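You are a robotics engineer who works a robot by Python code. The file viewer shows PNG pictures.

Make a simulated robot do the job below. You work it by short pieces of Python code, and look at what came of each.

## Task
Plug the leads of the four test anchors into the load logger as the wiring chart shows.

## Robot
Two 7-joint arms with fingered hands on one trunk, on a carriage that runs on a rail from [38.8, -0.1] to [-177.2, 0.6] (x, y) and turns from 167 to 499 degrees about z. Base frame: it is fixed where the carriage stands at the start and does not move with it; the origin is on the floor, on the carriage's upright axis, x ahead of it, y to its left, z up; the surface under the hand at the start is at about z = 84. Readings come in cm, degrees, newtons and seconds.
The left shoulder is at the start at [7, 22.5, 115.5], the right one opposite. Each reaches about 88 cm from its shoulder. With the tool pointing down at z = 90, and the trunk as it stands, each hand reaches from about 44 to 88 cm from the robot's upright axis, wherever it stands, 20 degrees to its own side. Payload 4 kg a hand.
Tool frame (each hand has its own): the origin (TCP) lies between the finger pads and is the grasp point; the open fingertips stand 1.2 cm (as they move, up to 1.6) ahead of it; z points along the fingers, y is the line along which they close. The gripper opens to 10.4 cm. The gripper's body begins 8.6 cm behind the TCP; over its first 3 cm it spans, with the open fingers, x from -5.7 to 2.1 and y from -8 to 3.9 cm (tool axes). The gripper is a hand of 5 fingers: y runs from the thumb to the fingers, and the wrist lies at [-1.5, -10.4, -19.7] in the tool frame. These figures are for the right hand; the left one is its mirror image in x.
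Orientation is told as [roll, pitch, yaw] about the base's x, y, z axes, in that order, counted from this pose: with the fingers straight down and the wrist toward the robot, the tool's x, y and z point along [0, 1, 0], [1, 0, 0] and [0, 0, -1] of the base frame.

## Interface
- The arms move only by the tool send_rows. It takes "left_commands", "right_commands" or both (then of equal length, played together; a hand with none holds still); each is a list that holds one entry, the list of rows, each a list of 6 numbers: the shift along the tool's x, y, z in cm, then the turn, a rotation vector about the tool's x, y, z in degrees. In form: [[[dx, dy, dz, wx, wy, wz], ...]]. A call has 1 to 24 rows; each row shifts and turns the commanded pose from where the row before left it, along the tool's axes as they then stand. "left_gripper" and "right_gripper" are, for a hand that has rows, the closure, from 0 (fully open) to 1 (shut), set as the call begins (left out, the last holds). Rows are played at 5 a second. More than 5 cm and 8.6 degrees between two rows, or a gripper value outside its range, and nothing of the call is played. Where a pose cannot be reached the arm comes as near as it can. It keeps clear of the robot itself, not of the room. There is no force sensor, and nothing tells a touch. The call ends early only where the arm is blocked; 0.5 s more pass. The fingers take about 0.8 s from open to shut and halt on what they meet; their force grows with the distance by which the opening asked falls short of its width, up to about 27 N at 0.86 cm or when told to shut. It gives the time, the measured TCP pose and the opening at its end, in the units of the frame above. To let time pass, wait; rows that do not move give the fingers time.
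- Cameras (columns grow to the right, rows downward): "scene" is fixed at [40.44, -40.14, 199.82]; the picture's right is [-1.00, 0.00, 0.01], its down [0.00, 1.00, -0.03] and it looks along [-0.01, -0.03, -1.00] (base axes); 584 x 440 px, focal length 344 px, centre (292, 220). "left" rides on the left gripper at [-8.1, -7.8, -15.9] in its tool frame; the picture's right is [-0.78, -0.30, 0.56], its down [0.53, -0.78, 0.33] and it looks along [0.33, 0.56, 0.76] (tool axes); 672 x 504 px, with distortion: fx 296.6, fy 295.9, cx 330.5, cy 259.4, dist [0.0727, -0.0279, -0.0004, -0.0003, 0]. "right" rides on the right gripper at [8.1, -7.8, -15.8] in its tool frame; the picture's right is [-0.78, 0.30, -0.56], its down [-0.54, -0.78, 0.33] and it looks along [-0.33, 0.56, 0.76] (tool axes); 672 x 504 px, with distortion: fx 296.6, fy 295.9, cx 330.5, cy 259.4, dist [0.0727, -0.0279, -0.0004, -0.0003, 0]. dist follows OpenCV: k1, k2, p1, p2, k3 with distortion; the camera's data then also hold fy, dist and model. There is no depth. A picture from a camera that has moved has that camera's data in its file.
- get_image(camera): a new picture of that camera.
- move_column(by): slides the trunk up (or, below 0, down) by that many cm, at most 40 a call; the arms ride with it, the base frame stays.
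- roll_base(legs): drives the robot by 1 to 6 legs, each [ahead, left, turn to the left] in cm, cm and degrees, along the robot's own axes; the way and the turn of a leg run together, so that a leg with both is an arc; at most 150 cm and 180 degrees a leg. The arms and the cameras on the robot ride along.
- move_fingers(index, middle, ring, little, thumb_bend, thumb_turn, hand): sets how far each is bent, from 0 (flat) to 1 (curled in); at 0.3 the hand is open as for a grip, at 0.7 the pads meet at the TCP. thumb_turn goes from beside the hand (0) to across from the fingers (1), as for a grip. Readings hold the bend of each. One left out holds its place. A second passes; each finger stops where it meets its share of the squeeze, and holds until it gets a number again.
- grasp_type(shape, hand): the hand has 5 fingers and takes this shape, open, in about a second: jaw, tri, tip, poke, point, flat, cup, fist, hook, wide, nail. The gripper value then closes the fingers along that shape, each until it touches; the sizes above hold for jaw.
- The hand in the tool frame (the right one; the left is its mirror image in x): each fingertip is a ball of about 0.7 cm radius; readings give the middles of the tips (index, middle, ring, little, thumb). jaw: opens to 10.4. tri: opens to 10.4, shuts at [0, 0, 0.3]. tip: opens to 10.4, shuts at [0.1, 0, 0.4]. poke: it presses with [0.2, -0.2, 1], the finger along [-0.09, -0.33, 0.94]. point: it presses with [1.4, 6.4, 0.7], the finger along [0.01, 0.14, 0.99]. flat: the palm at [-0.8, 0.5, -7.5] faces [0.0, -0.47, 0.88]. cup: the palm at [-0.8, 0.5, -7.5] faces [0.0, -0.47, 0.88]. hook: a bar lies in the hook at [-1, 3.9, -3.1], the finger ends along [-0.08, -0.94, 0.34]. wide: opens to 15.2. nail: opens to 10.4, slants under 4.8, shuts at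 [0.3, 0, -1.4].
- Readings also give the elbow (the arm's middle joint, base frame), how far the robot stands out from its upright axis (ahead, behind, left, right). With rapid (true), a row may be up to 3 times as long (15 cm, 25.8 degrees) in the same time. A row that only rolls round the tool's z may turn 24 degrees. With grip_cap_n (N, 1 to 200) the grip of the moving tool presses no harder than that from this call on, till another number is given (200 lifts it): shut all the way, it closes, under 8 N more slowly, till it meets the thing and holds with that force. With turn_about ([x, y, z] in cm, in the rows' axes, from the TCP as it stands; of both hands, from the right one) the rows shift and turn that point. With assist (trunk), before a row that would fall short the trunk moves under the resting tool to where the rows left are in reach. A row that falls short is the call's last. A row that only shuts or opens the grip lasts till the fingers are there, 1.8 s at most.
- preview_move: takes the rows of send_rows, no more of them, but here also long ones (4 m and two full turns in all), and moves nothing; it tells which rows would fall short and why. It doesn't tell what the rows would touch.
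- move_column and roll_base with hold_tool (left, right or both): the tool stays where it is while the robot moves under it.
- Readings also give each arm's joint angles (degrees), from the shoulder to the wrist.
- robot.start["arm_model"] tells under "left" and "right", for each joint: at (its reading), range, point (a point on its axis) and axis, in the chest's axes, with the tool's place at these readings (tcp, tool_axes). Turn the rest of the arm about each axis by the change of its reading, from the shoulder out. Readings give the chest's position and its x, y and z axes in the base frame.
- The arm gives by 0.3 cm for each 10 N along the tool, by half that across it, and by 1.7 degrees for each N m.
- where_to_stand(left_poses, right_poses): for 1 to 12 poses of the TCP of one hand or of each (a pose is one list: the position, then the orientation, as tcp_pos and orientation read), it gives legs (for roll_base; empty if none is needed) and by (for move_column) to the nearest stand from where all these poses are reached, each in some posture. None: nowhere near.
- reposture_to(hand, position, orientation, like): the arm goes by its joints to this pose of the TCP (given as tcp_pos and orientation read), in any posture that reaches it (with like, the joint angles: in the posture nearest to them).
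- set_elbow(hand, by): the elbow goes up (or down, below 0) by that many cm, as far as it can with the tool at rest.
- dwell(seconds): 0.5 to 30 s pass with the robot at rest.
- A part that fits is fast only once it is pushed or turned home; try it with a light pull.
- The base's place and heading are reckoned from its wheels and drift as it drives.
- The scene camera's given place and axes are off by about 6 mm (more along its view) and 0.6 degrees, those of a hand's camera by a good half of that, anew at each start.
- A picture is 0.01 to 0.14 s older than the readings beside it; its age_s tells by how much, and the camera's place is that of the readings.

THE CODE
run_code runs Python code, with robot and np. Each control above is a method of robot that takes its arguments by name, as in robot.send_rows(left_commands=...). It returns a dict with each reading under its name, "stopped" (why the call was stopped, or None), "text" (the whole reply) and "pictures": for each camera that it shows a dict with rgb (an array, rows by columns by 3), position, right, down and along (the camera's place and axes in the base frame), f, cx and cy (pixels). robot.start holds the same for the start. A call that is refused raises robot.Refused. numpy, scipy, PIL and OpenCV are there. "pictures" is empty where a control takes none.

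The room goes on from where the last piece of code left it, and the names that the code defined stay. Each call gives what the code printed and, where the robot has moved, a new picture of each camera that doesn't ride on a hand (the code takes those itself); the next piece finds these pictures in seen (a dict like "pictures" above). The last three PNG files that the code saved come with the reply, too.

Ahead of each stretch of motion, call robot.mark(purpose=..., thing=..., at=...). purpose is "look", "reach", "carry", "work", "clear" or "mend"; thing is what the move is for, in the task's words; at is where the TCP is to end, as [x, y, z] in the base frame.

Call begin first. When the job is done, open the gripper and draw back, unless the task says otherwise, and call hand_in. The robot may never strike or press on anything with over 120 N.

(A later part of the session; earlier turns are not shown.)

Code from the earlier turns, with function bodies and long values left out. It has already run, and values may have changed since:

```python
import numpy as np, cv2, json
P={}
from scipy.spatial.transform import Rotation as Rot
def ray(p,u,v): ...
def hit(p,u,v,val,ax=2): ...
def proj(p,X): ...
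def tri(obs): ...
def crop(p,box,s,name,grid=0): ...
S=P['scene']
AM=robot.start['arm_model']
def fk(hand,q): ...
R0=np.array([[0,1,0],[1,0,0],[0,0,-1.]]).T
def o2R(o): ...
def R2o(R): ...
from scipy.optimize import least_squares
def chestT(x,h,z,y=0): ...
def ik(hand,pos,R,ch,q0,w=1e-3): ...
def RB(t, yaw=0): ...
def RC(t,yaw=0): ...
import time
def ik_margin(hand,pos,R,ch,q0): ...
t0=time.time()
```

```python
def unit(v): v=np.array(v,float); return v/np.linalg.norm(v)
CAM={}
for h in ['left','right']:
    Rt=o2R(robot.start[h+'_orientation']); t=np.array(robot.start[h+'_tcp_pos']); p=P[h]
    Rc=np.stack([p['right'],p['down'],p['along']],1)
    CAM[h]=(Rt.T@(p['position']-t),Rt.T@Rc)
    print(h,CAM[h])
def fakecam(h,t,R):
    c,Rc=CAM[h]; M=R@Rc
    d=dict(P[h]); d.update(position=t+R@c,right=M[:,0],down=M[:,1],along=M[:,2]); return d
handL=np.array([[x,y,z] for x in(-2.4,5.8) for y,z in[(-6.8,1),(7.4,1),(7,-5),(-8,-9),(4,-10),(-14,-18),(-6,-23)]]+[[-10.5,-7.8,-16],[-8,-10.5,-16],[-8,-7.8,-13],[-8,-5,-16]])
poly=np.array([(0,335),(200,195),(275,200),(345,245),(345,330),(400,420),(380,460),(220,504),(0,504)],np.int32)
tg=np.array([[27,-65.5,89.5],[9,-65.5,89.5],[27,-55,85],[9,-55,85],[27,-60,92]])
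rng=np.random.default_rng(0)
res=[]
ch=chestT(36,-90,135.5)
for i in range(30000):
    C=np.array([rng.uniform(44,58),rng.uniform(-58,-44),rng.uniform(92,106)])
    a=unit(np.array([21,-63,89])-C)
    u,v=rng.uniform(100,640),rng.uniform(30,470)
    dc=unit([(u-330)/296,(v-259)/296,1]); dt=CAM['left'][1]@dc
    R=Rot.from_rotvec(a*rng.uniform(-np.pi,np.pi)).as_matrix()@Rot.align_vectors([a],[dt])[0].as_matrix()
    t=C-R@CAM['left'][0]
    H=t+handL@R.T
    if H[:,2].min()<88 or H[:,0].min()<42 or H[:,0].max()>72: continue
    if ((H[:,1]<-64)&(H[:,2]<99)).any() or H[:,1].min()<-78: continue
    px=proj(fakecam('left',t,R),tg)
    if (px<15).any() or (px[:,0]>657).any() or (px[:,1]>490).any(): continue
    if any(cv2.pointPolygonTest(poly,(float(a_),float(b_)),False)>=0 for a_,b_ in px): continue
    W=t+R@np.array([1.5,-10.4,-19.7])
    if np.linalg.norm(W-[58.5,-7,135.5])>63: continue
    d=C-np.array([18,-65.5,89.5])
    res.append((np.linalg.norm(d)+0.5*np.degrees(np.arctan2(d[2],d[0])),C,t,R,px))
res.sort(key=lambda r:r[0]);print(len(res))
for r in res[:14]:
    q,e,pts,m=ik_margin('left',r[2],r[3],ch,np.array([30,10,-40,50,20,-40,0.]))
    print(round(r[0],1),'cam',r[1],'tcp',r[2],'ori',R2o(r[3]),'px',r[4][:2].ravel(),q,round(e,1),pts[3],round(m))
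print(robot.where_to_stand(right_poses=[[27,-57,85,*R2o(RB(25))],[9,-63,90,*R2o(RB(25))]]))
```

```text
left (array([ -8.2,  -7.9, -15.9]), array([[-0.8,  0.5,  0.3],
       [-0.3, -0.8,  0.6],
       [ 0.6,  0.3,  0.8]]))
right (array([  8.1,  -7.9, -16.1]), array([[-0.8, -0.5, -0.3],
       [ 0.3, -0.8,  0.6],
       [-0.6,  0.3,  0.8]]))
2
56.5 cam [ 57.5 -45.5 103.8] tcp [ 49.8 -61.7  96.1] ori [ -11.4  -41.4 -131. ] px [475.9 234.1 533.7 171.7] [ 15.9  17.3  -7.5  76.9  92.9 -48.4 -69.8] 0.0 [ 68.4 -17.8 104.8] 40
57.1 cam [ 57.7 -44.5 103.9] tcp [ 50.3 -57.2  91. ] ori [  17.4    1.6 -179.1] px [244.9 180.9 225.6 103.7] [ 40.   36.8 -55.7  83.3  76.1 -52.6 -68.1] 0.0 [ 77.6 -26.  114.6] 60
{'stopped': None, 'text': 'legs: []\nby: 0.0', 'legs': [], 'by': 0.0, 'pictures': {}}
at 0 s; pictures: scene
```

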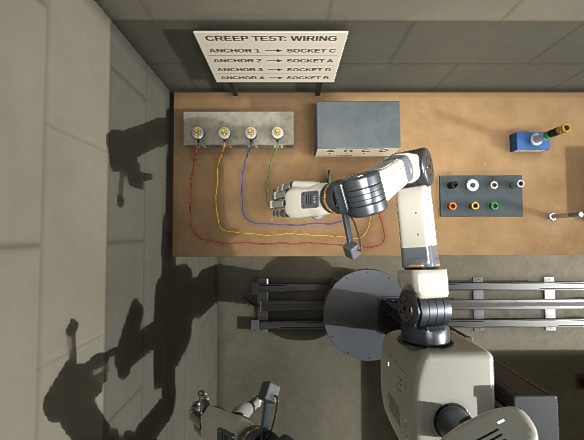

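```python
# sphere models (right hand tool frame; left mirrored)
SPH_R=np.array([[0,-6,0.2,1],[0,-5.5,-3,1.4],[0,-4.5,-7,2.2],[0.6,5.9,0.3,1],[-2.8,6,0,1],[-4.3,5.7,-1.9,1],[0.6,6,-3.5,1.3],[-2,6,-3.5,1.3],[-4.4,5.5,-4.5,1.3],
 [0,2.5,-7.5,2.3],[-3.6,2.5,-7.5,2.3],[0,-1,-10,2.5],[-3.4,-1,-10,2.5],[-1.5,-5,-13,4],[-1.5,-7.5,-16,4.5],[-1.5,-10.4,-19.7,5.5],[8.6,-8.4,-16.8,2.8],[4,-8,-16.5,1.5]])
SPH_L=SPH_R*[-1,1,1,1]
def spheres(h,t,R):
    s=SPH_R if h=='right' else SPH_L
    return np.c_[t+s[:,:3]@R.T,s[:,3]]
RS=[]
for pos in [(27,-57,85),(27,-63,90),(27,-57,95)]:
    RS.append(spheres('right',np.array(pos,float),RB(25)))
    q,e,pts,m=ik_margin('right',pos,RB(25),ch,np.array([30,0,-30,80,-20,-90,110.]))
    RS.append(np.array([[*(pts[3]*(1-s)+pts[5]*s),5.5] for s in np.linspace(0,1,6)]))
RS=np.vstack(RS)
def cost(x,verbose=False):
    t=x[:3];R=o2R(x[3:]*3)
    H=spheres('left',t,R);C=t+R@CAM['left'][0]
    pen=0
    pen+=np.maximum(0,88-(H[:,2]-H[:,3])).sum()
    pen+=np.minimum(np.maximum(0,-65-(H[:,1]-H[:,3])),np.maximum(0,99-(H[:,2]-H[:,3]))).sum()
    pen+=np.maximum(0,H[:,0]+H[:,3]-74).sum()+np.maximum(0,-78-H[:,1]).sum()
    D=np.linalg.norm(H[:,None,:3]-RS[None,:,:3],axis=2)-H[:,None,3]-RS[None,:,3]
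    pen+=max(0,3.5-D.min())*2
    cam=fakecam('left',t,R)
    if ((tg-C)@cam['along']).min()<3: return 1e3
    px=proj(cam,tg)
    pen+=(np.maximum(0,25-px).sum()+np.maximum(0,px-[647,480]).sum())/10
    pen+=sum(max(0,cv2.pointPolygonTest(poly,(float(a_),float(b_)),True)) for a_,b_ in px)/10
    W=t+R@np.array([1.5,-10.4,-19.7]);pen+=max(0,np.linalg.norm(W-[58.5,-7,135.5])-62)
    d=C-np.array([18,-65.5,89.5]);az=np.degrees(np.arctan2(d[1],d[0]));el=np.degrees(np.arctan2(d[2],d[0]))
    pen+=max(0,22-az)*.5+max(0,az-38)*.5+max(0,12-el)*.3
    if verbose: print('cam',C,'az,el',round(az),round(el),'px',px[:2].ravel(),'pen',round(pen,1),'clear',round(D.min(),1))
    return np.linalg.norm(d)+0.5*el+5*pen
from scipy.optimize import minimize
sol=[]
for i in range(40):
    x0=np.r_[rng.uniform(42,55),rng.uniform(-62,-40),rng.uniform(90,105),rng.uniform(-20,20),rng.uniform(-25,25),rng.uniform(-70,-30)]
    s=minimize(cost,x0,method='Nelder-Mead',options=dict(maxfev=900,initial_simplex=x0+np.vstack([np.zeros(6),4*np.eye(6)])))
    sol.append((s.fun,s.x))
sol.sort(key=lambda s:s[0])
for f,x in sol[:14]:
    q,e,pts,m=ik_margin('left',x[:3],o2R(x[3:]*3),ch,np.array([30,10,-40,50,20,-40,0.]))
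    print(round(f,1),x[:3],x[3:]*3,q,round(e,1),pts[3],round(m));cost(x,True)
```

```text
45.4 [ 40.6 -61.9  95.4] [ -22.6  -62.5 -127.5] [  20.5    3.8   -4.2   54.8  117.9  -60.  -104.2] 0.0 [ 60.6 -20.7 104.4] 27
cam [ 51.3 -45.6  96.6] az,el 31 12 px [441.8 329.9 518.2 280.6] pen 0.0 clear 3.5
46.0 [ 44.9 -63.9  96.4] [  37.3  -42.6 -167. ] [  16.2   16.7  -18.6   77.   107.5  -34.4 -115.2] 0.0 [ 67.7 -18.  104.6] 40
cam [ 52.  -45.7  96.7] az,el 30 12 px [477.5 201.5 510.5 107.8] pen 0.0 clear 3.5
46.2 [ 44.9 -59.9  93.2] [  24.   -42.1 -149.2] [  8.1  18.2 -21.4  85.6  96.2 -21.7 -96.1] 0.0 [ 68.4 -13.4 103.6] 41
cam [ 49.2 -41.1  96.1] az,el 38 12 px [440.6 196.6 502.2  94.1] pen 0.0 clear 3.5
46.4 [ 45.1 -63.4  96.4] [  35.5  -43.4 -164.5] [  14.8   16.9  -18.2   78.6  106.9  -33.2 -113.1] 0.0 [ 67.8 -17.2 104.4] 40
cam [ 51.9 -45.   96.9] az,el 31 12 px [478.2 203.5 515.6 108.6] pen 0.0 clear 3.5
46.5 [ 44.5 -59.8  93.4] [  19.4  -45.1 -146.6] [  7.8  16.6 -19.2  84.2 101.1 -24.6 -98.6] 0.0 [ 67.6 -13.3 103.3] 40
cam [ 49.3 -41.1  96.4] az,el 38 13 px [445.9 211.4 513.5 115.2] pen 0.0 clear 3.5
46.6 [ 44.9 -60.   92.8] [  26.8  -37.4 -154.2] [ 10.3  19.9 -23.2  85.5  88.7 -24.3 -90.7] 0.0 [ 69.3 -14.6 104.1] 43
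cam [ 50.1 -41.5  96.3] az,el 37 12 px [419.6 190.2 466.9  90.4] pen 0.0 clear 3.5
46.7 [ 45.5 -59.9  93.4] [  23.8  -42.3 -147.7] [  7.5  18.8 -21.2  86.7  95.2 -20.4 -94.3] 0.0 [ 68.8 -13.1 103.6] 42
cam [ 49.4 -41.   96.4] az,el 38 12 px [448.3 192.3 512.2  87.8] pen 0.0 clear 3.7
46.7 [ 41.8 -64.6  96.3] [  18.   -57.8 -166.2] [  26.7    6.6   -6.6   51.9  112.1  -63.  -116.1] 0.0 [ 62.2 -24.  106.2] 30
cam [ 53.2 -48.8  96.3] az,el 25 11 px [470.4 287.7 512.5 223. ] pen 0.3 clear 3.7
47.0 [ 44.1 -59.9  93.7] [  13.2  -50.  -145.7] [   8.7   13.7  -14.5   79.5  109.1  -33.9 -104.3] 0.0 [ 66.1 -13.9 103. ] 37
cam [ 50.5 -41.5  96.4] az,el 36 12 px [448.8 237.  517.9 155.3] pen 0.0 clear 3.6
47.2 [ 40.8 -58.8  94.1] [ -37.2  -56.2 -106.9] [  9.2   2.   -2.9  68.8 115.5 -48.4 -94.6] 0.0 [ 59.6 -14.4 102.3] 25
cam [ 49.3 -41.5  97.3] az,el 38 14 px [425.9 316.5 524.5 278.2] pen 0.0 clear 3.5
47.4 [ 45.2 -63.7  95.3] [  39.2  -32.5 -173.2] [  22.8   25.9  -32.9   77.3  108.4  -30.3 -112.1] 0.0 [ 72.4 -20.6 107.5] 49
cam [ 53.7 -46.2  97.1] az,el 28 12 px [428.1 188.9 440.7 106.1] pen 0.0 clear 3.5
47.7 [ 44.2 -61.8  91.3] [  38.1  -10.8 -182.3] [ 38.   33.5 -59.9  78.8  91.1 -26.5 -92.9] 0.0 [ 75.8 -25.8 113. ] 57
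cam [ 54.1 -46.   97.2] az,el 28 12 px [319.7 199.  307.2 124.6] pen 0.0 clear 3.5
47.8 [ 44.3 -63.9  97.1] [  32.7  -47.4 -174.7] [  21.9   15.   -15.3   66.9  112.1  -51.5 -116.8] 0.0 [ 66.8 -21.1 105.6] 38
cam [ 54.8 -47.4  97.3] az,el 26 12 px [469.7 245.3 494.8 173.7] pen 0.0 clear 3.5
47.9 [ 45.8 -60.5  93.8] [  32.2  -34.8 -161.6] [ 12.1  21.7 -23.1  85.4  90.7 -28.2 -95.9] 0.0 [ 70.4 -15.5 104.7] 45
cam [ 52.  -42.2  96.7] az,el 34 12 px [418.1 189.  449.8  95.5] pen 0.0 clear 3.5
at 0 s; pictures: none, as the robot has not moved
```

```python
np.set_printoptions(precision=2,suppress=True,linewidth=160)
ST=dict(robot.start)
def upd(r,show=True):
    global ST
    ST.update({k:v for k,v in r.items() if k not in('pictures','text')})
    if r.get('stopped'): print('STOPPED',r['stopped'])
    if show:
        for h in['left','right']:
            print(h,ST[h+'_tcp_pos'],ST[h+'_orientation'],'w',ST[h+'_gripper_width'],'q',ST[h+'_joint angles'],'elb',ST[h+'_elbow'])
        print('base',ST['robot x, y, heading'],'chest',ST['chest position'],'t',ST['time_s'])
    return r
LOG=[]
def snap(cams=('scene','left','right')):
    d={c:robot.get_image(camera=c)['pictures'][c] for c in cams}
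    d['st']=dict(ST); LOG.append(d); print('snap',len(LOG)-1); return d
LOG.append(dict(P,st=dict(ST)))
def full(p,name,s=2,grid=0): crop(p,(0,0,p['rgb'].shape[1],p['rgb'].shape[0]),s,name,grid)
robot.mark(purpose='reach',thing='plugs in front of the load logger',at=[-10,-37,139.6])
upd(robot.move_column(by=20),False)
r=upd(robot.roll_base(legs=[[0,0,-90],[0,36,0]]));print(r['text'])
D=snap()
full(D['left'],'a.png');full(D['right'],'b.png')
```

```text
left [28.39, -51.76, 150.07] [0.0, -0.1, -89.2] w 10.37 q [115.4, -3.6, -57.9, 69.2, 65.4, -115.2, 64.0] elb [55.54, -36.95, 150.65]
right [-9.32, -37.48, 139.8] [0.0, 0.0, -89.3] w 10.36 q [12.9, 85.1, 41.1, 113.3, 92.6, -107.3, 21.0] elb [-20.13, -9.27, 134.36]
base [36.46, -0.53, -89.2] chest [36.19, 0.01, 135.39] t 9.8
time_s: 9.8
left_tcp_pos: [28.39, -51.76, 150.07]
left_orientation: [0.0, -0.1, -89.2]
left_gripper_width: 10.37
left_shape: jaw
left_bend: [0.3, 0.3, 0.3, 0.3, 0.3, 0.97]
left_fingertips: [[-0.66, 5.82, 0.26], [1.07, 5.89, 0.35], [2.81, 5.96, 0.0], [4.31, 5.66, -1.89], [0.06, -5.85, 0.22]]
left_joint angles: [115.4, -3.6, -57.9, 69.2, 65.4, -115.2, 64.0]
left_elbow: [55.54, -36.95, 150.65]
right_tcp_pos: [-9.32, -37.48, 139.8]
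right_orientation: [0.0, 0.0, -89.3]
right_gripper_width: 10.36
right_shape: jaw
right_bend: [0.3, 0.3, 0.3, 0.3, 0.3, 0.97]
right_fingertips: [[0.56, 5.81, 0.26], [-1.13, 5.9, 0.43], [-2.76, 5.88, -0.02], [-4.31, 5.68, -1.93], [-0.03, -5.82, 0.2]]
right_joint angles: [12.9, 85.1, 41.1, 113.3, 92.6, -107.3, 21.0]
right_elbow: [-20.13, -9.27, 134.36]
trunk travel left (down, up): [-84.9, 9.1]
robot x, y, heading: [36.46, -0.53, -89.2]
stands out: [59.0, 22.8, 28.6, 235.6]
chest position: [36.19, 0.01, 135.39]
chest axes: [[0.0117, -0.9999, 0.0], [0.9999, 0.0117, -0.0001], [0.0001, 0.0, 1.0]]
snap 1
at 10 s; pictures: scene, a.png, b.png
```

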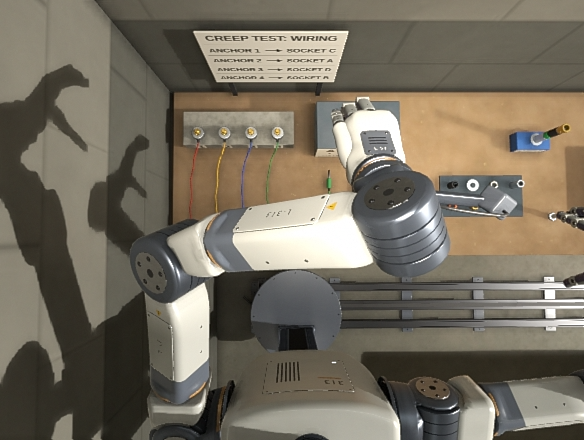

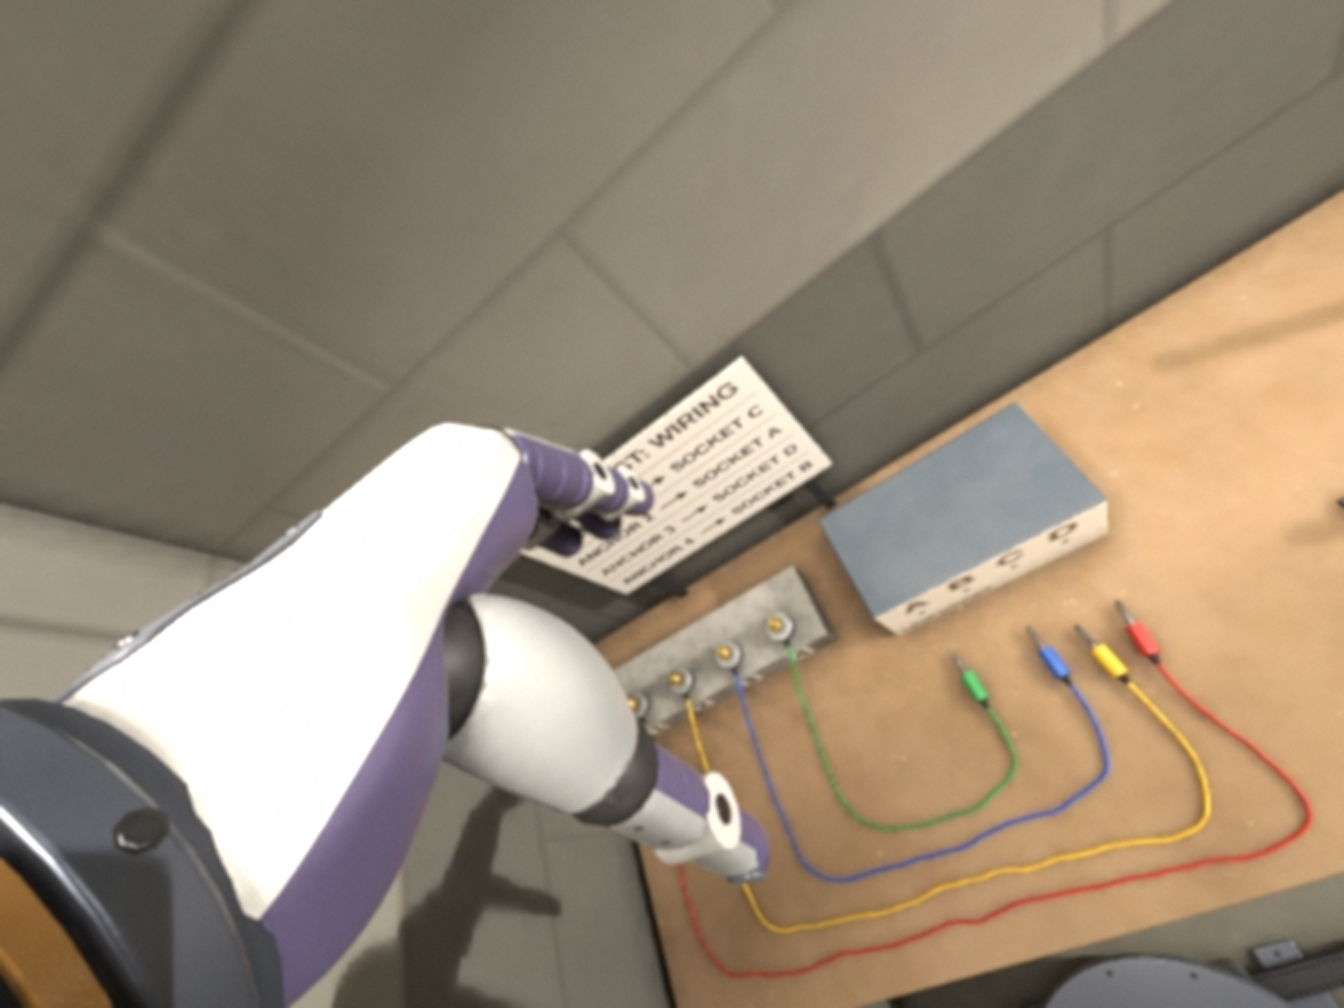

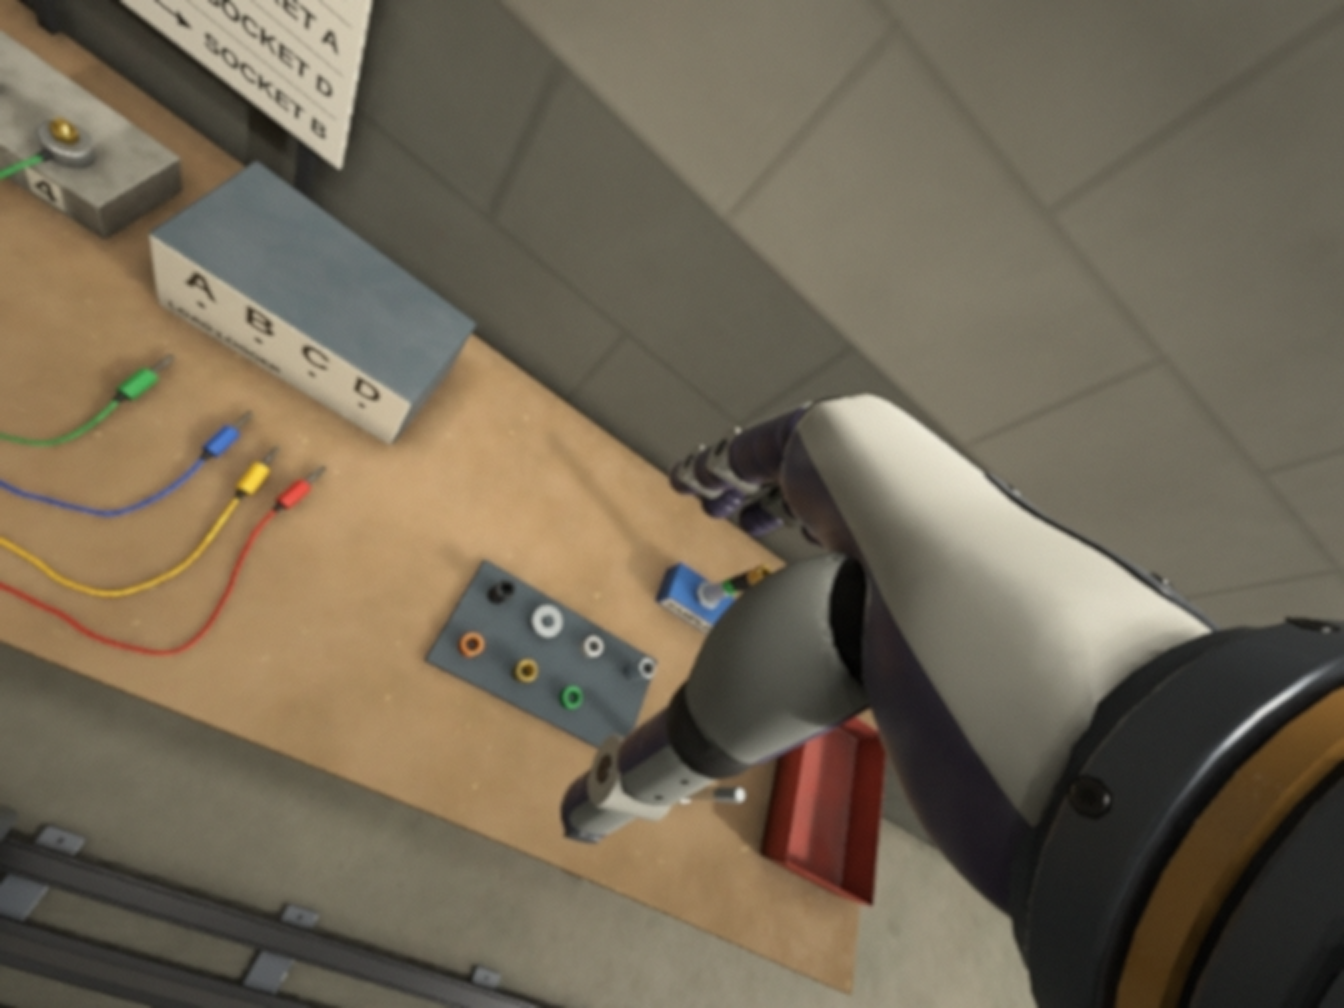

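```python
crop(D['left'],(400,190,600,370),6,'a.png',10);crop(D['right'],(40,70,250,270),6,'b.png',10)
crop(D['left'],(300,280,430,380),8,'c.png',10)
```

```text
at 10 s; pictures: a.png, b.png, c.png
```

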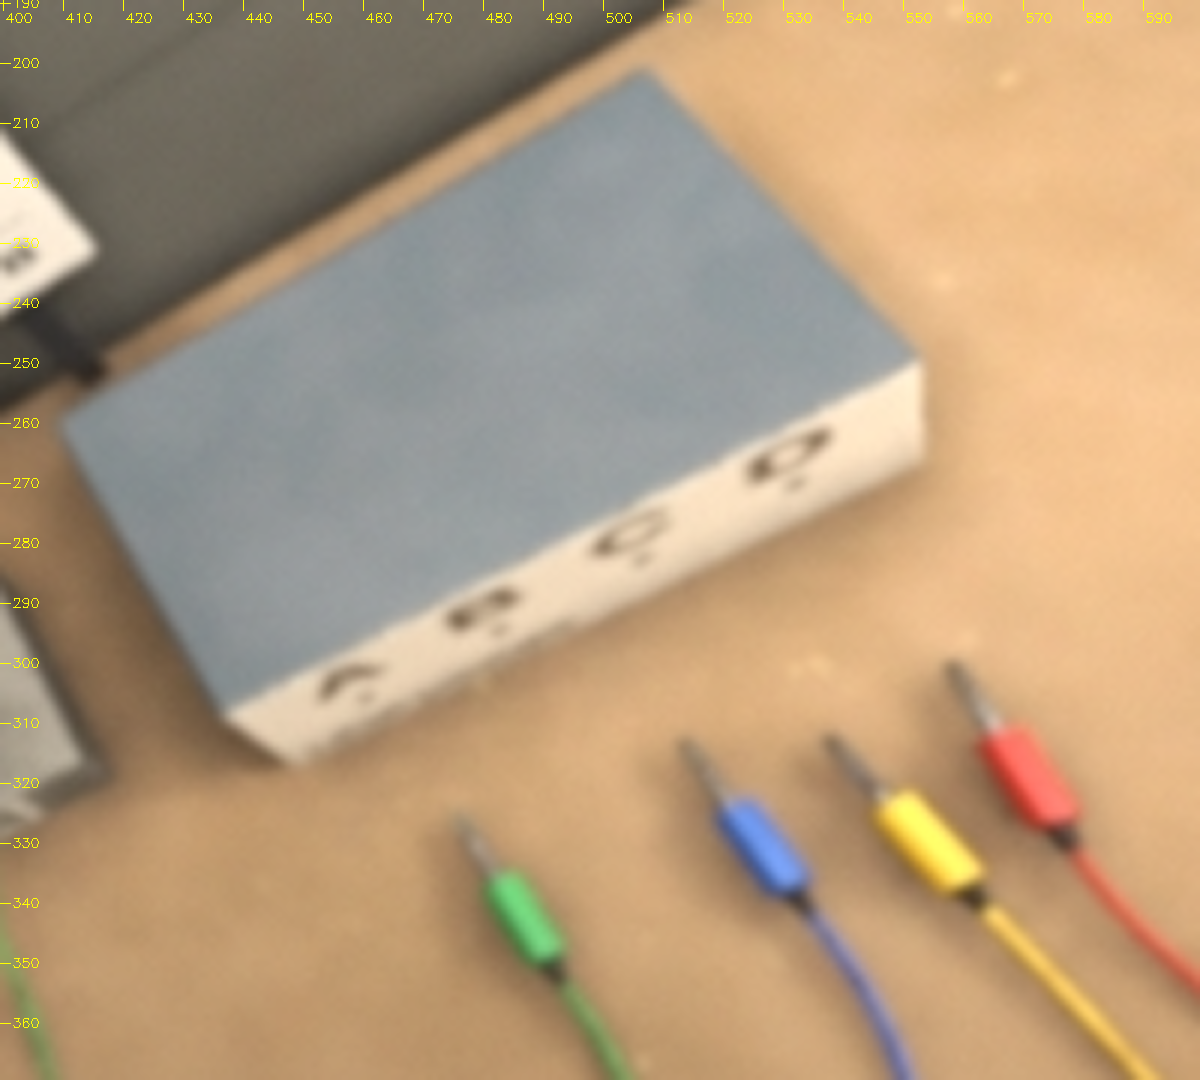

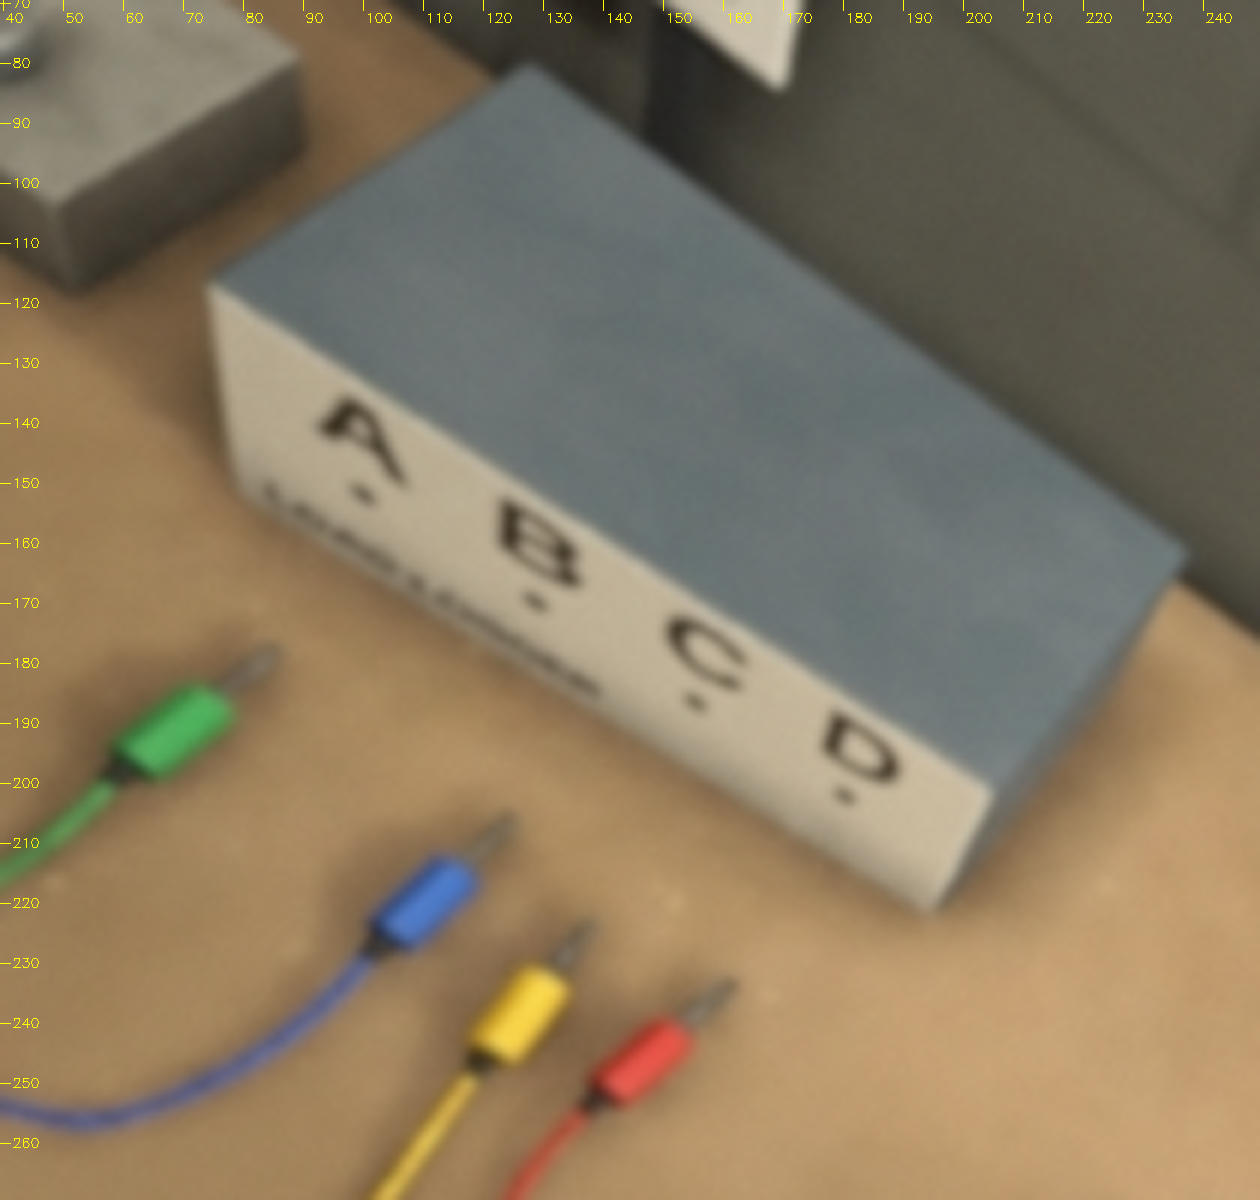

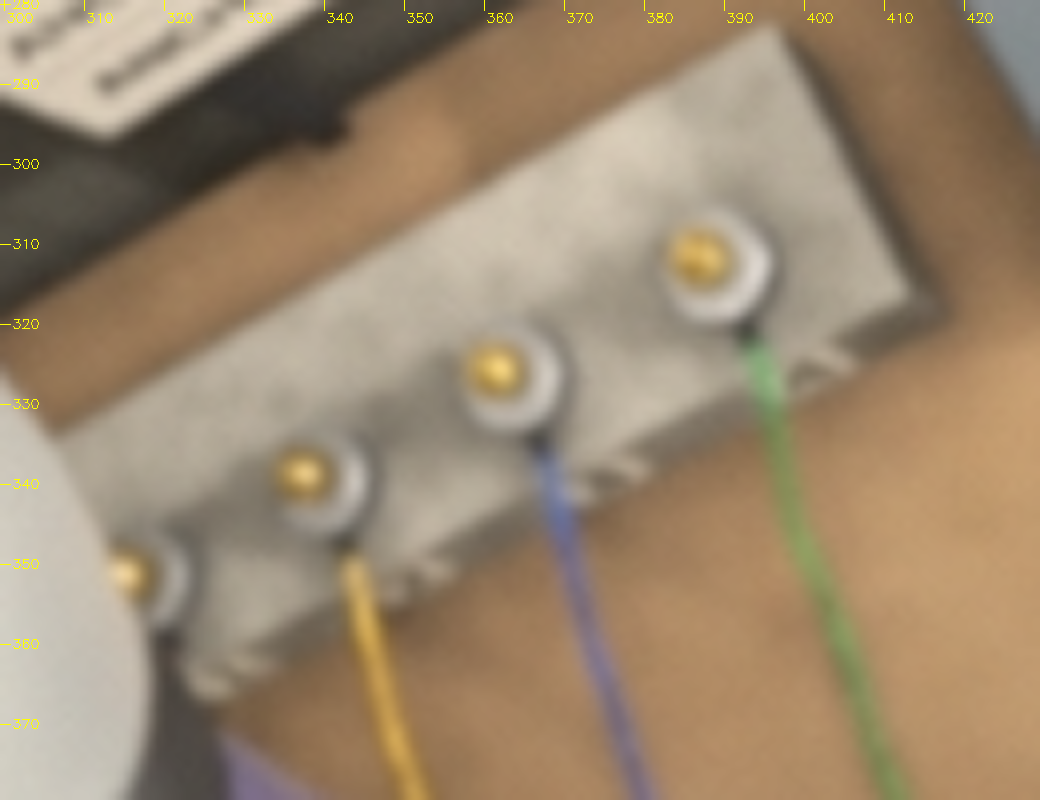

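```python
def cp(box,s,x,y): return (box[0]+(x+.5)/s-.5, box[1]+(y+.5)/s-.5)
bl=(400,190);br=(40,70)
pts1=dict(A=((366,697),(363,494)),B=((499,630),(536,602)),C=((643,558),(695,703)),D=((795,484),(845,796)),
 TL=((221,716),(208,284)),TR=((923,357),(995,790)),BL=((294,770),(240,497)),BR=((926,460),(932,915)),KL=((60,420),(528,60)),KR=((646,66),(1190,550)),
 gt=((459,815),(278,650)),gr=((548,962),(131,765)),bt=((683,738),(515,818)),br=((793,892),(385,940)),yt=((827,736),(590,920)),yr=((965,888),(490,1052)),rt=((950,660),(735,983)),rr=((1060,824),(603,1096)))
W={}
for k,(a,b) in pts1.items():
    X,e=tri([(D['left'],*cp(bl,6,*a)),(D['right'],*cp(br,6,*b))]);W[k]=X;print(k,X,np.round(e,2))
for c in 'gbyr':
    d=W[c+'t']-W[c+'r'];print(c,np.linalg.norm(d),np.degrees(np.arctan2(d[0],-d[1])))
```

```text
A [ 26.1  -66.38  90.09] [0.33 0.33]
B [ 20.6  -66.47  90.03] [0.34 0.34]
C [ 15.06 -66.45  90.15] [0.29 0.29]
D [  9.58 -66.43  90.28] [0.33 0.33]
TL [ 30.62 -66.67  95.31] [0.34 0.34]
TR [  5.2  -66.5   96.32] [0.27 0.27]
BL [ 30.59 -66.66  84.6 ] [0.45 0.45]
BR [  5.22 -66.33  86.21] [0.33 0.33]
KL [ 30.33 -80.54  96.54] [0.25 0.25]
KR [  5.26 -81.03  96.17] [0.31 0.31]
gt [ 25.78 -61.86  85.96] [0.36 0.36]
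gr [ 25.88 -55.84  85.87] [0.41 0.41]
bt [ 17.46 -61.02  85.93] [0.32 0.32]
br [ 17.5  -54.85  85.95] [0.37 0.37]
yt [ 13.54 -59.02  86.2 ] [0.3 0.3]
yr [ 12.99 -53.    86.36] [0.46 0.46]
rt [  8.86 -59.75  86.06] [0.33 0.33]
rr [  9.56 -53.64  86.27] [0.34 0.34]
g 6.018872171024869 -0.9172193959095318
b 6.1750346597657435 -0.4030550510303939
y 6.047480897396779 5.189517403246245
r 6.150430322432134 -6.593129745031998
at 10 s; pictures: none, as the robot has not moved
```

```python
def chest_now(): return np.array(ST['chest position']),np.array(ST['chest axes']).T
def fkw(h,q):
    c,Rc=chest_now();p,R,pts,_=fk(h,q);return c+Rc@p,Rc@R,pts@Rc.T+c
for h in['left','right']:
    p,R,pts=fkw(h,ST[h+'_joint angles']);print(p,ST[h+'_tcp_pos'],pts[3],ST[h+'_elbow'])
def pathcheck(h,q0,q1,n=11):
    for s in np.linspace(0,1,n):
        q=np.array(q0)*(1-s)+np.array(q1)*s;p,R,pts=fkw(h,q);H=spheres(h,p,R)
        print(round(s,1),'tcp',p.round(0),'elb',pts[3].round(0),'wr',pts[5].round(0),'hand x',round((H[:,0]-H[:,3]).min()),round((H[:,0]+H[:,3]).max()),'ymin',round((H[:,1]-H[:,3]).min()),'zmin',round((H[:,2]-H[:,3]).min()))
tL=np.array([45,-61,97.]);RL=o2R([30,-43,-160])
for q0 in [[13,17,-19,80,104,-30,-108],[40,35,-60,80,120,-30,-108],[80,20,-100,80,140,-30,-108],[100,0,-130,80,60,30,0],[13,0,0,80,104,-30,-108],[90,20,-100,80,0,30,0]]:
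    q,e,pts=ik('left',tL,RL,chest_now(),np.array(q0,float),w=0.01);print(q.round(0),round(e,2),pts[3],pts[5])
qL,e,pts=ik('left',tL,RL,chest_now(),np.array([12,10,-12,80,104,-30,-108.]),w=0.01)
pathcheck('left',ST['left_joint angles'],qL)
tR=np.array([25.8,-55,97]);qR,e,pts,m=ik_margin('right',tR,RB(25),chest_now(),np.array([30,0,-30,80,-20,-90,110.]));print(qR,e,m)
pathcheck('right',ST['right_joint angles'],qR)
```

```text
[ 28.45 -51.5  150.16] [28.39, -51.76, 150.07] [ 55.3  -36.87 150.86] [55.54, -36.95, 150.65]
[ -9.28 -37.34 139.71] [-9.32, -37.48, 139.8] [-20.19  -9.47 134.18] [-20.13, -9.27, 134.36]
[  13.   20.  -22.   86.  101.  -29. -100.] 0.01 [ 69.9  -15.52 104.42] [ 60.68 -46.19 102.91]
[  20.   31.  -39.   86.  127.  -17. -114.] 0.02 [ 75.35 -18.13 107.91] [ 60.68 -46.2  102.95]
[  24.   35.  -47.   86.  147.  -13. -129.] 0.06 [ 77.05 -19.48 109.63] [ 60.68 -46.23 102.98]
[  76.   36. -130.   86.   96.   44.  -33.] 0.05 [ 77.63 -33.87 127.18] [ 60.71 -46.23 102.92]
[ 10.  12. -11.  86.  90. -38. -99.] 0.02 [ 65.36 -14.47 102.88] [ 60.68 -46.19 102.9 ]
[ 34.  40. -65.  86.  26.  13.   2.] 0.06 [ 79.53 -22.53 113.49] [ 60.71 -46.25 102.92]
0.0 tcp [ 28. -51. 150.] elb [ 55. -37. 151.] wr [ 30. -41. 170.] hand x 17 35 ymin -59 zmin 149
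0.1 tcp [ 27. -53. 145.] elb [ 57. -39. 145.] wr [ 32. -46. 165.] hand x 19 38 ymin -62 zmin 143
0.2 tcp [ 27. -55. 139.] elb [ 58. -41. 139.] wr [ 35. -51. 160.] hand x 21 41 ymin -64 zmin 137
0.3 tcp [ 26. -56. 134.] elb [ 59. -41. 133.] wr [ 38. -55. 153.] hand x 20 44 ymin -65 zmin 133
0.4 tcp [ 26. -57. 130.] elb [ 61. -40. 127.] wr [ 41. -57. 146.] hand x 20 47 ymin -66 zmin 127
0.5 tcp [ 27. -59. 125.] elb [ 62. -38. 122.] wr [ 44. -59. 138.] hand x 20 50 ymin -66 zmin 122
0.6 tcp [ 28. -60. 120.] elb [ 63. -35. 116.] wr [ 48. -59. 131.] hand x 22 53 ymin -67 zmin 116
0.7 tcp [ 30. -61. 115.] elb [ 65. -31. 112.] wr [ 51. -58. 123.] hand x 25 56 ymin -68 zmin 110
0.8 tcp [ 34. -62. 109.] elb [ 66. -26. 108.] wr [ 54. -55. 116.] hand x 29 60 ymin -68 zmin 104
0.9 tcp [ 39. -62. 103.] elb [ 67. -21. 105.] wr [ 57. -51. 109.] hand x 34 63 ymin -67 zmin 98
1.0 tcp [ 45. -61.  97.] elb [ 68. -15. 104.] wr [ 61. -46. 103.] hand x 39 66 ymin -65 zmin 92
[  17.03  -11.61  -26.59   91.4   -48.12 -105.05  111.83] 0.00017597780719981755 9.953321429015773
0.0 tcp [ -9. -37. 140.] elb [-20.  -9. 134.] wr [-11. -27. 159.] hand x -16 2 ymin -45 zmin 138
0.1 tcp [-13. -41. 133.] elb [-19. -11. 129.] wr [-14. -31. 153.] hand x -20 -2 ymin -48 zmin 131
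0.2 tcp [-14. -44. 125.] elb [-18. -12. 123.] wr [-15. -35. 146.] hand x -23 -4 ymin -51 zmin 123
0.3 tcp [-14. -47. 117.] elb [-15. -14. 118.] wr [-15. -39. 138.] hand x -24 -5 ymin -53 zmin 114
0.4 tcp [-12. -49. 109.] elb [-11. -15. 114.] wr [-12. -42. 131.] hand x -22 -4 ymin -55 zmin 106
0.5 tcp [ -9. -50. 102.] elb [ -7. -16. 110.] wr [ -7. -45. 124.] hand x -18 -1 ymin -58 zmin 99
0.6 tcp [ -3. -51.  97.] elb [ -2. -17. 107.] wr [  0. -47. 118.] hand x -12 6 ymin -60 zmin 94
0.7 tcp [  3. -52.  93.] elb [  4. -18. 105.] wr [  8. -48. 115.] hand x -5 14 ymin -62 zmin 91
0.8 tcp [ 10. -53.  92.] elb [ 10. -19. 104.] wr [ 17. -48. 112.] hand x 2 23 ymin -62 zmin 90
0.9 tcp [ 18. -54.  93.] elb [ 16. -19. 103.] wr [ 27. -47. 112.] hand x 10 32 ymin -61 zmin 91
1.0 tcp [ 26. -55.  97.] elb [ 22. -19. 104.] wr [ 36. -45. 114.] hand x 19 42 ymin -58 zmin 95
at 10 s; pictures: none, as the robot has not moved
```

```python
lab=np.array([[x,-70,87] for x in (69.5,60.8,52,43.3)])
for s in np.linspace(0,1,11):
    q=np.array(ST['left_joint angles'])*(1-s)+qL*s;p,R,pts=fkw('left',q);cam=fakecam('left',p,R)
    px=proj(cam,lab);print(round(s,1),cam['position'].round(0),px.round(0).ravel(),[cv2.pointPolygonTest(poly,(float(a),float(b)),False)<0 for a,b in px])
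for s in np.linspace(0,1,11):
    q=np.array(ST['right_joint angles'])*(1-s)+qR*s;p,R,pts=fkw('right',q);cam=fakecam('right',p,R)
    px=proj(cam,lab);print(round(s,1),cam['position'].round(0),px.round(0).ravel())
```

```text
0.0 [ 20. -44. 166.] [324. 362. 347. 350. 371. 337. 398. 324.] [False, False, True, True]
0.1 [ 23. -45. 162.] [296. 413. 317. 389. 338. 366. 360. 342.] [False, False, False, True]
0.2 [ 26. -47. 157.] [278. 504. 298. 464. 317. 426. 335. 389.] [True, False, False, False]
0.3 [ 30. -48. 152.] [274. 653. 294. 584. 311. 520. 326. 463.] [True, True, True, False]
0.4 [ 34. -49. 146.] [298. 721. 307. 743. 323. 652. 336. 561.] [True, True, True, True]
0.5 [ 38. -50. 138.] [   597. -10703.    330.    191.    348.    763.    362.    673.] [True, True, True, True]
0.6 [ 41. -50. 130.] [   313381. -14008036.       -63.    -21427.       335.       336.       393.       747.] [True, True, False, True]
0.7 [ 44. -49. 122.] [-3.90e+07  5.79e+08  1.02e+03 -2.11e+05  2.68e+02 -5.62e+02  4.15e+02  7.54e+02] [True, True, True, True]
0.8 [ 46. -48. 114.] [ 1.91e+10 -1.41e+11  1.90e+03 -3.61e+04  3.51e+02  5.42e+02  4.31e+02  6.97e+02] [True, True, True, True]
0.9 [ 49. -46. 106.] [  7001. -36186.    318.    442.    374.    706.    426.    537.] [True, False, True, True]
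1.0 [ 52. -43.  99.] [240. 749. 309. 641. 369. 488. 409. 382.] [True, True, True, True]
0.0 [ -1. -29. 156.] [-105.    7.  -74.   29.  -28.   60.   22.   93.]
0.1 [ -5. -36. 151.] [ -53.  146. -153.  117. -139.  120.  -84.  136.]
0.2 [ -8. -42. 144.] [1109.  313.  127.  243. -147.  216. -168.  207.]
0.3 [ -9. -47. 136.] [10253.  -988.  2625.     6.   444.   248.  -103.   288.]
0.4 [ -8. -52. 128.] [136665. -42211.  27031.  -7454.   5504.  -1093.    902.    128.]
0.5 [ -4. -55. 121.] [15863971. -7891037.   715537.  -333534.    70349.   -29795.     9355.    -3204.]
0.6 [  1. -57. 115.] [-5.54e+08  3.80e+08  3.10e+09 -2.00e+09  2.78e+06 -1.65e+06  9.15e+04 -4.82e+04]
0.7 [  8. -58. 111.] [-1.03e+06  8.93e+05 -5.25e+07  4.26e+07  1.15e+09 -8.50e+08  4.72e+05 -3.08e+05]
0.8 [ 16. -59. 110.] [-2.65e+05  2.72e+05 -1.27e+07  1.20e+07  3.05e+08 -2.59e+08  1.03e+05 -7.44e+04]
0.9 [ 25. -58. 111.] [-3.20e+06  3.68e+06  2.57e+09 -2.68e+09  1.02e+05 -9.21e+04  1.16e+03 -3.70e+02]
1.0 [ 34. -56. 115.] [ 1794568. -2317350.    11292.   -12493.      158.      431.      -24.      546.]
at 10 s; pictures: none, as the robot has not moved
```

```python
robot.mark(purpose='look',thing='sockets of the load logger, from the side',at=[45,-61,97])
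r=upd(robot.reposture_to(hand='left',position=[45,-61,97],orientation=[30,-43,-160],like=[float(v) for v in qL]))
D=snap()
full(D['left'],'a.png');crop(D['scene'],(170,90,410,260),5,'b.png',10)
```

```text
left [44.91, -61.05, 97.03] [29.9, -42.9, -160.1] w 10.4 q [11.1, 16.4, -16.7, 86.1, 95.0, -33.2, -98.7] elb [68.28, -15.16, 103.5]
right [-9.36, -37.49, 139.78] [0.0, 0.0, -89.3] w 10.36 q [12.9, 85.1, 41.1, 113.3, 92.6, -107.3, 21.0] elb [-20.13, -9.27, 134.36]
base [36.46, -0.52, -89.2] chest [36.16, -0.01, 135.38] t 14.0
snap 2
at 14 s; pictures: scene, a.png, b.png
```

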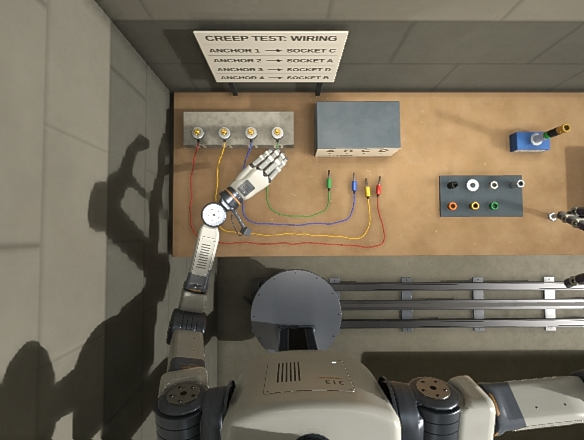

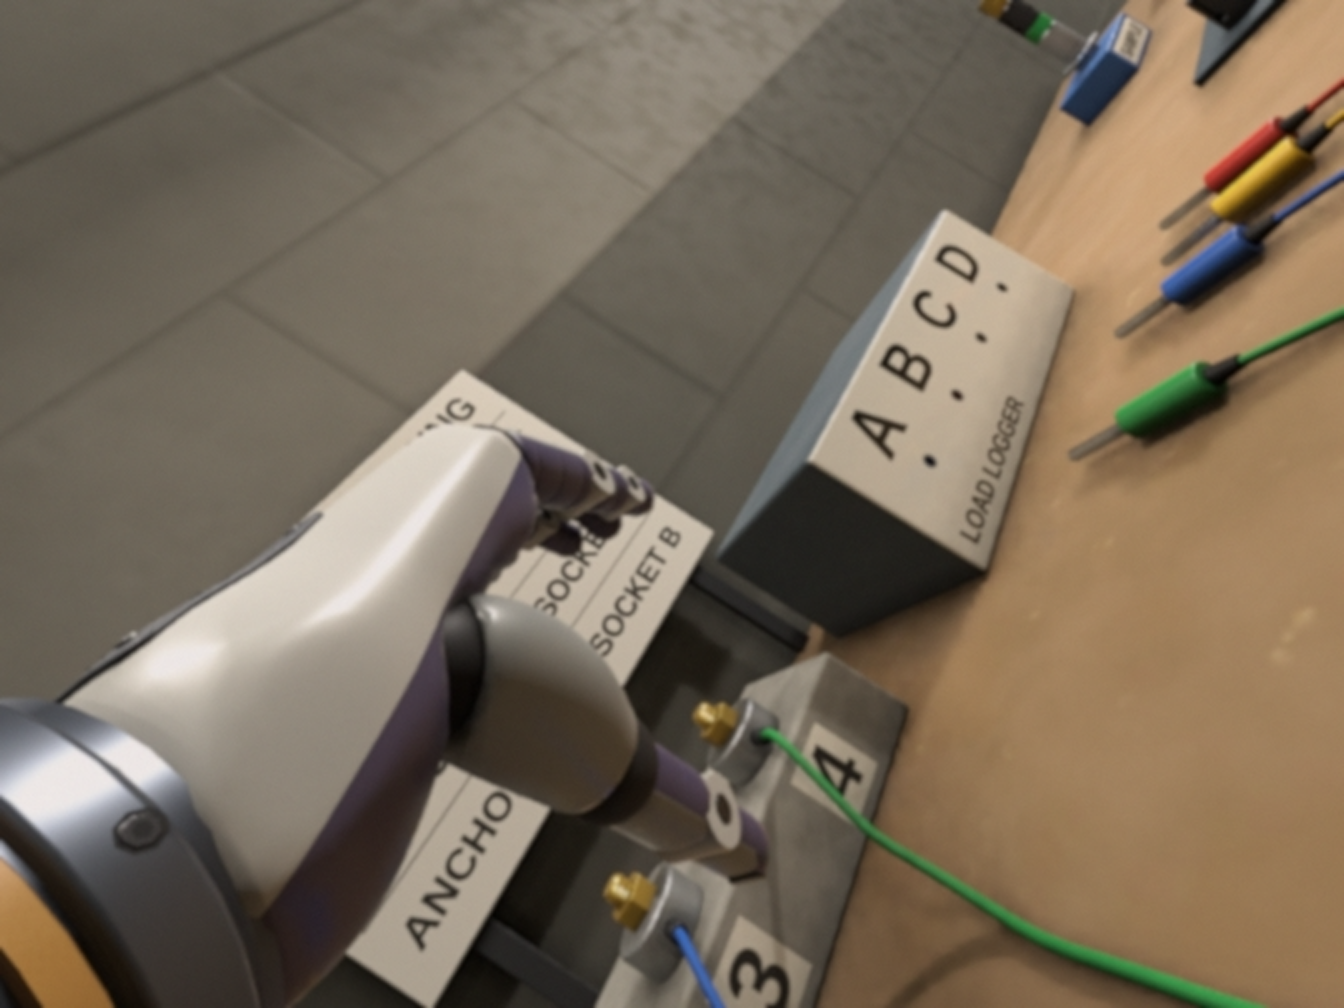

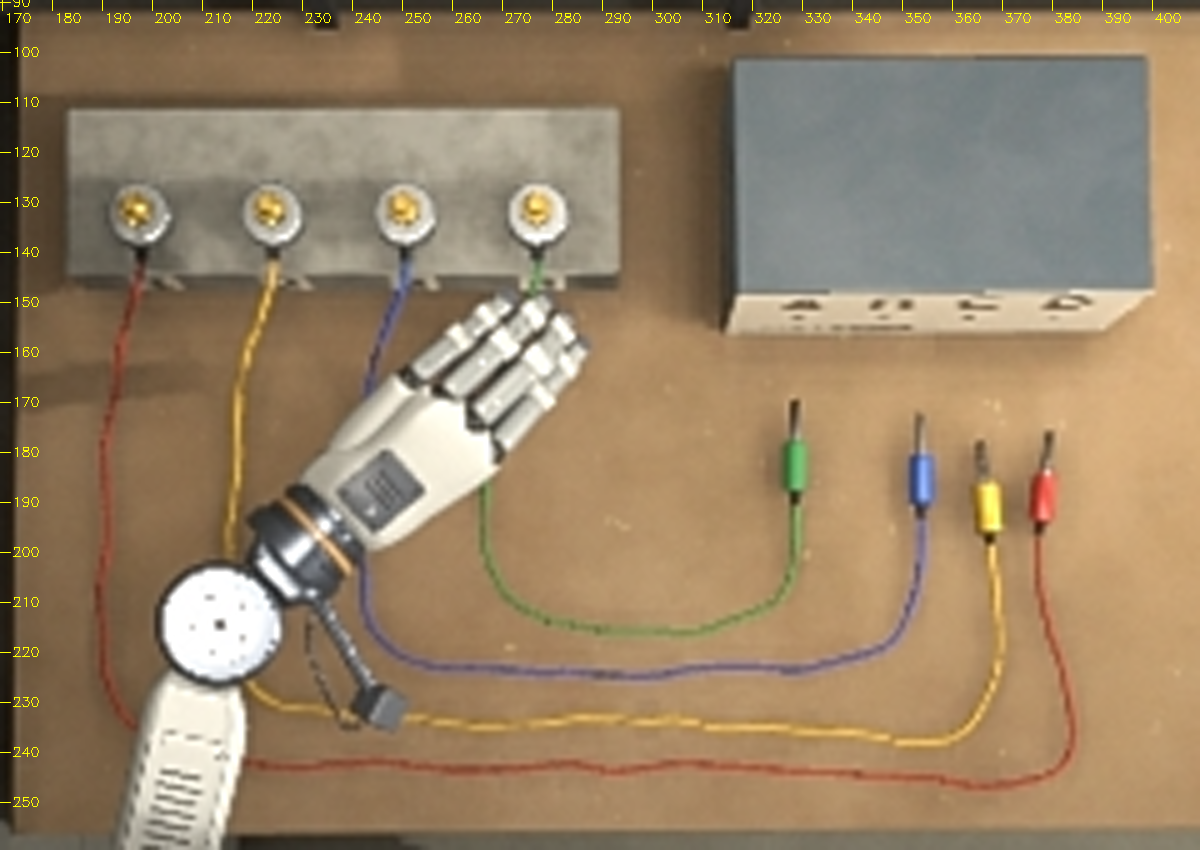

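```python
tR=np.array([25.8,-56,99.]);qR,e,pts,m=ik_margin('right',tR,RB(25),chest_now(),np.array([30,0,-30,80,-20,-90,110.]));print(qR,e,m)
robot.mark(purpose='reach',thing='plug of anchor 4 (green lead)',at=[25.8,-57,85.8])
r=upd(robot.grasp_type(shape='tip',hand='right'),False);print(ST['right_bend'],ST['right_fingertips'],ST['right_gripper_width'])
r=upd(robot.reposture_to(hand='right',position=[float(v) for v in tR],orientation=[float(v) for v in R2o(RB(25))],like=[float(v) for v in qR]))
D=snap()
full(D['left'],'a.png');full(D['right'],'b.png')
```

```text
[  19.47  -12.51  -25.71   91.51  -48.5  -106.53  109.52] 0.0001896002047332858 8.471540547332793
[0.31, 0.92, 0.93, 0.93, 0.33, 0.97] [[0.0, 5.78, 0.25], [-0.88, -0.32, -4.48], [-2.62, -0.72, -5.21], [-3.68, -0.9, -5.56], [-0.03, -5.82, 0.2]] 9.88
left [44.91, -61.05, 97.0] [29.9, -42.9, -160.1] w 10.4 q [11.2, 16.3, -16.7, 85.9, 95.2, -33.3, -98.9] elb [67.93, -15.09, 103.66]
right [25.72, -55.94, 98.96] [25.3, -0.2, 179.6] w 9.87 q [23.6, -5.0, -34.1, 91.7, -38.0, -112.9, 116.8] elb [18.33, -22.61, 105.32]
base [36.46, -0.52, -89.2] chest [36.17, 0.02, 135.41] t 19.5
snap 3
at 20 s; pictures: scene, a.png, b.png
```

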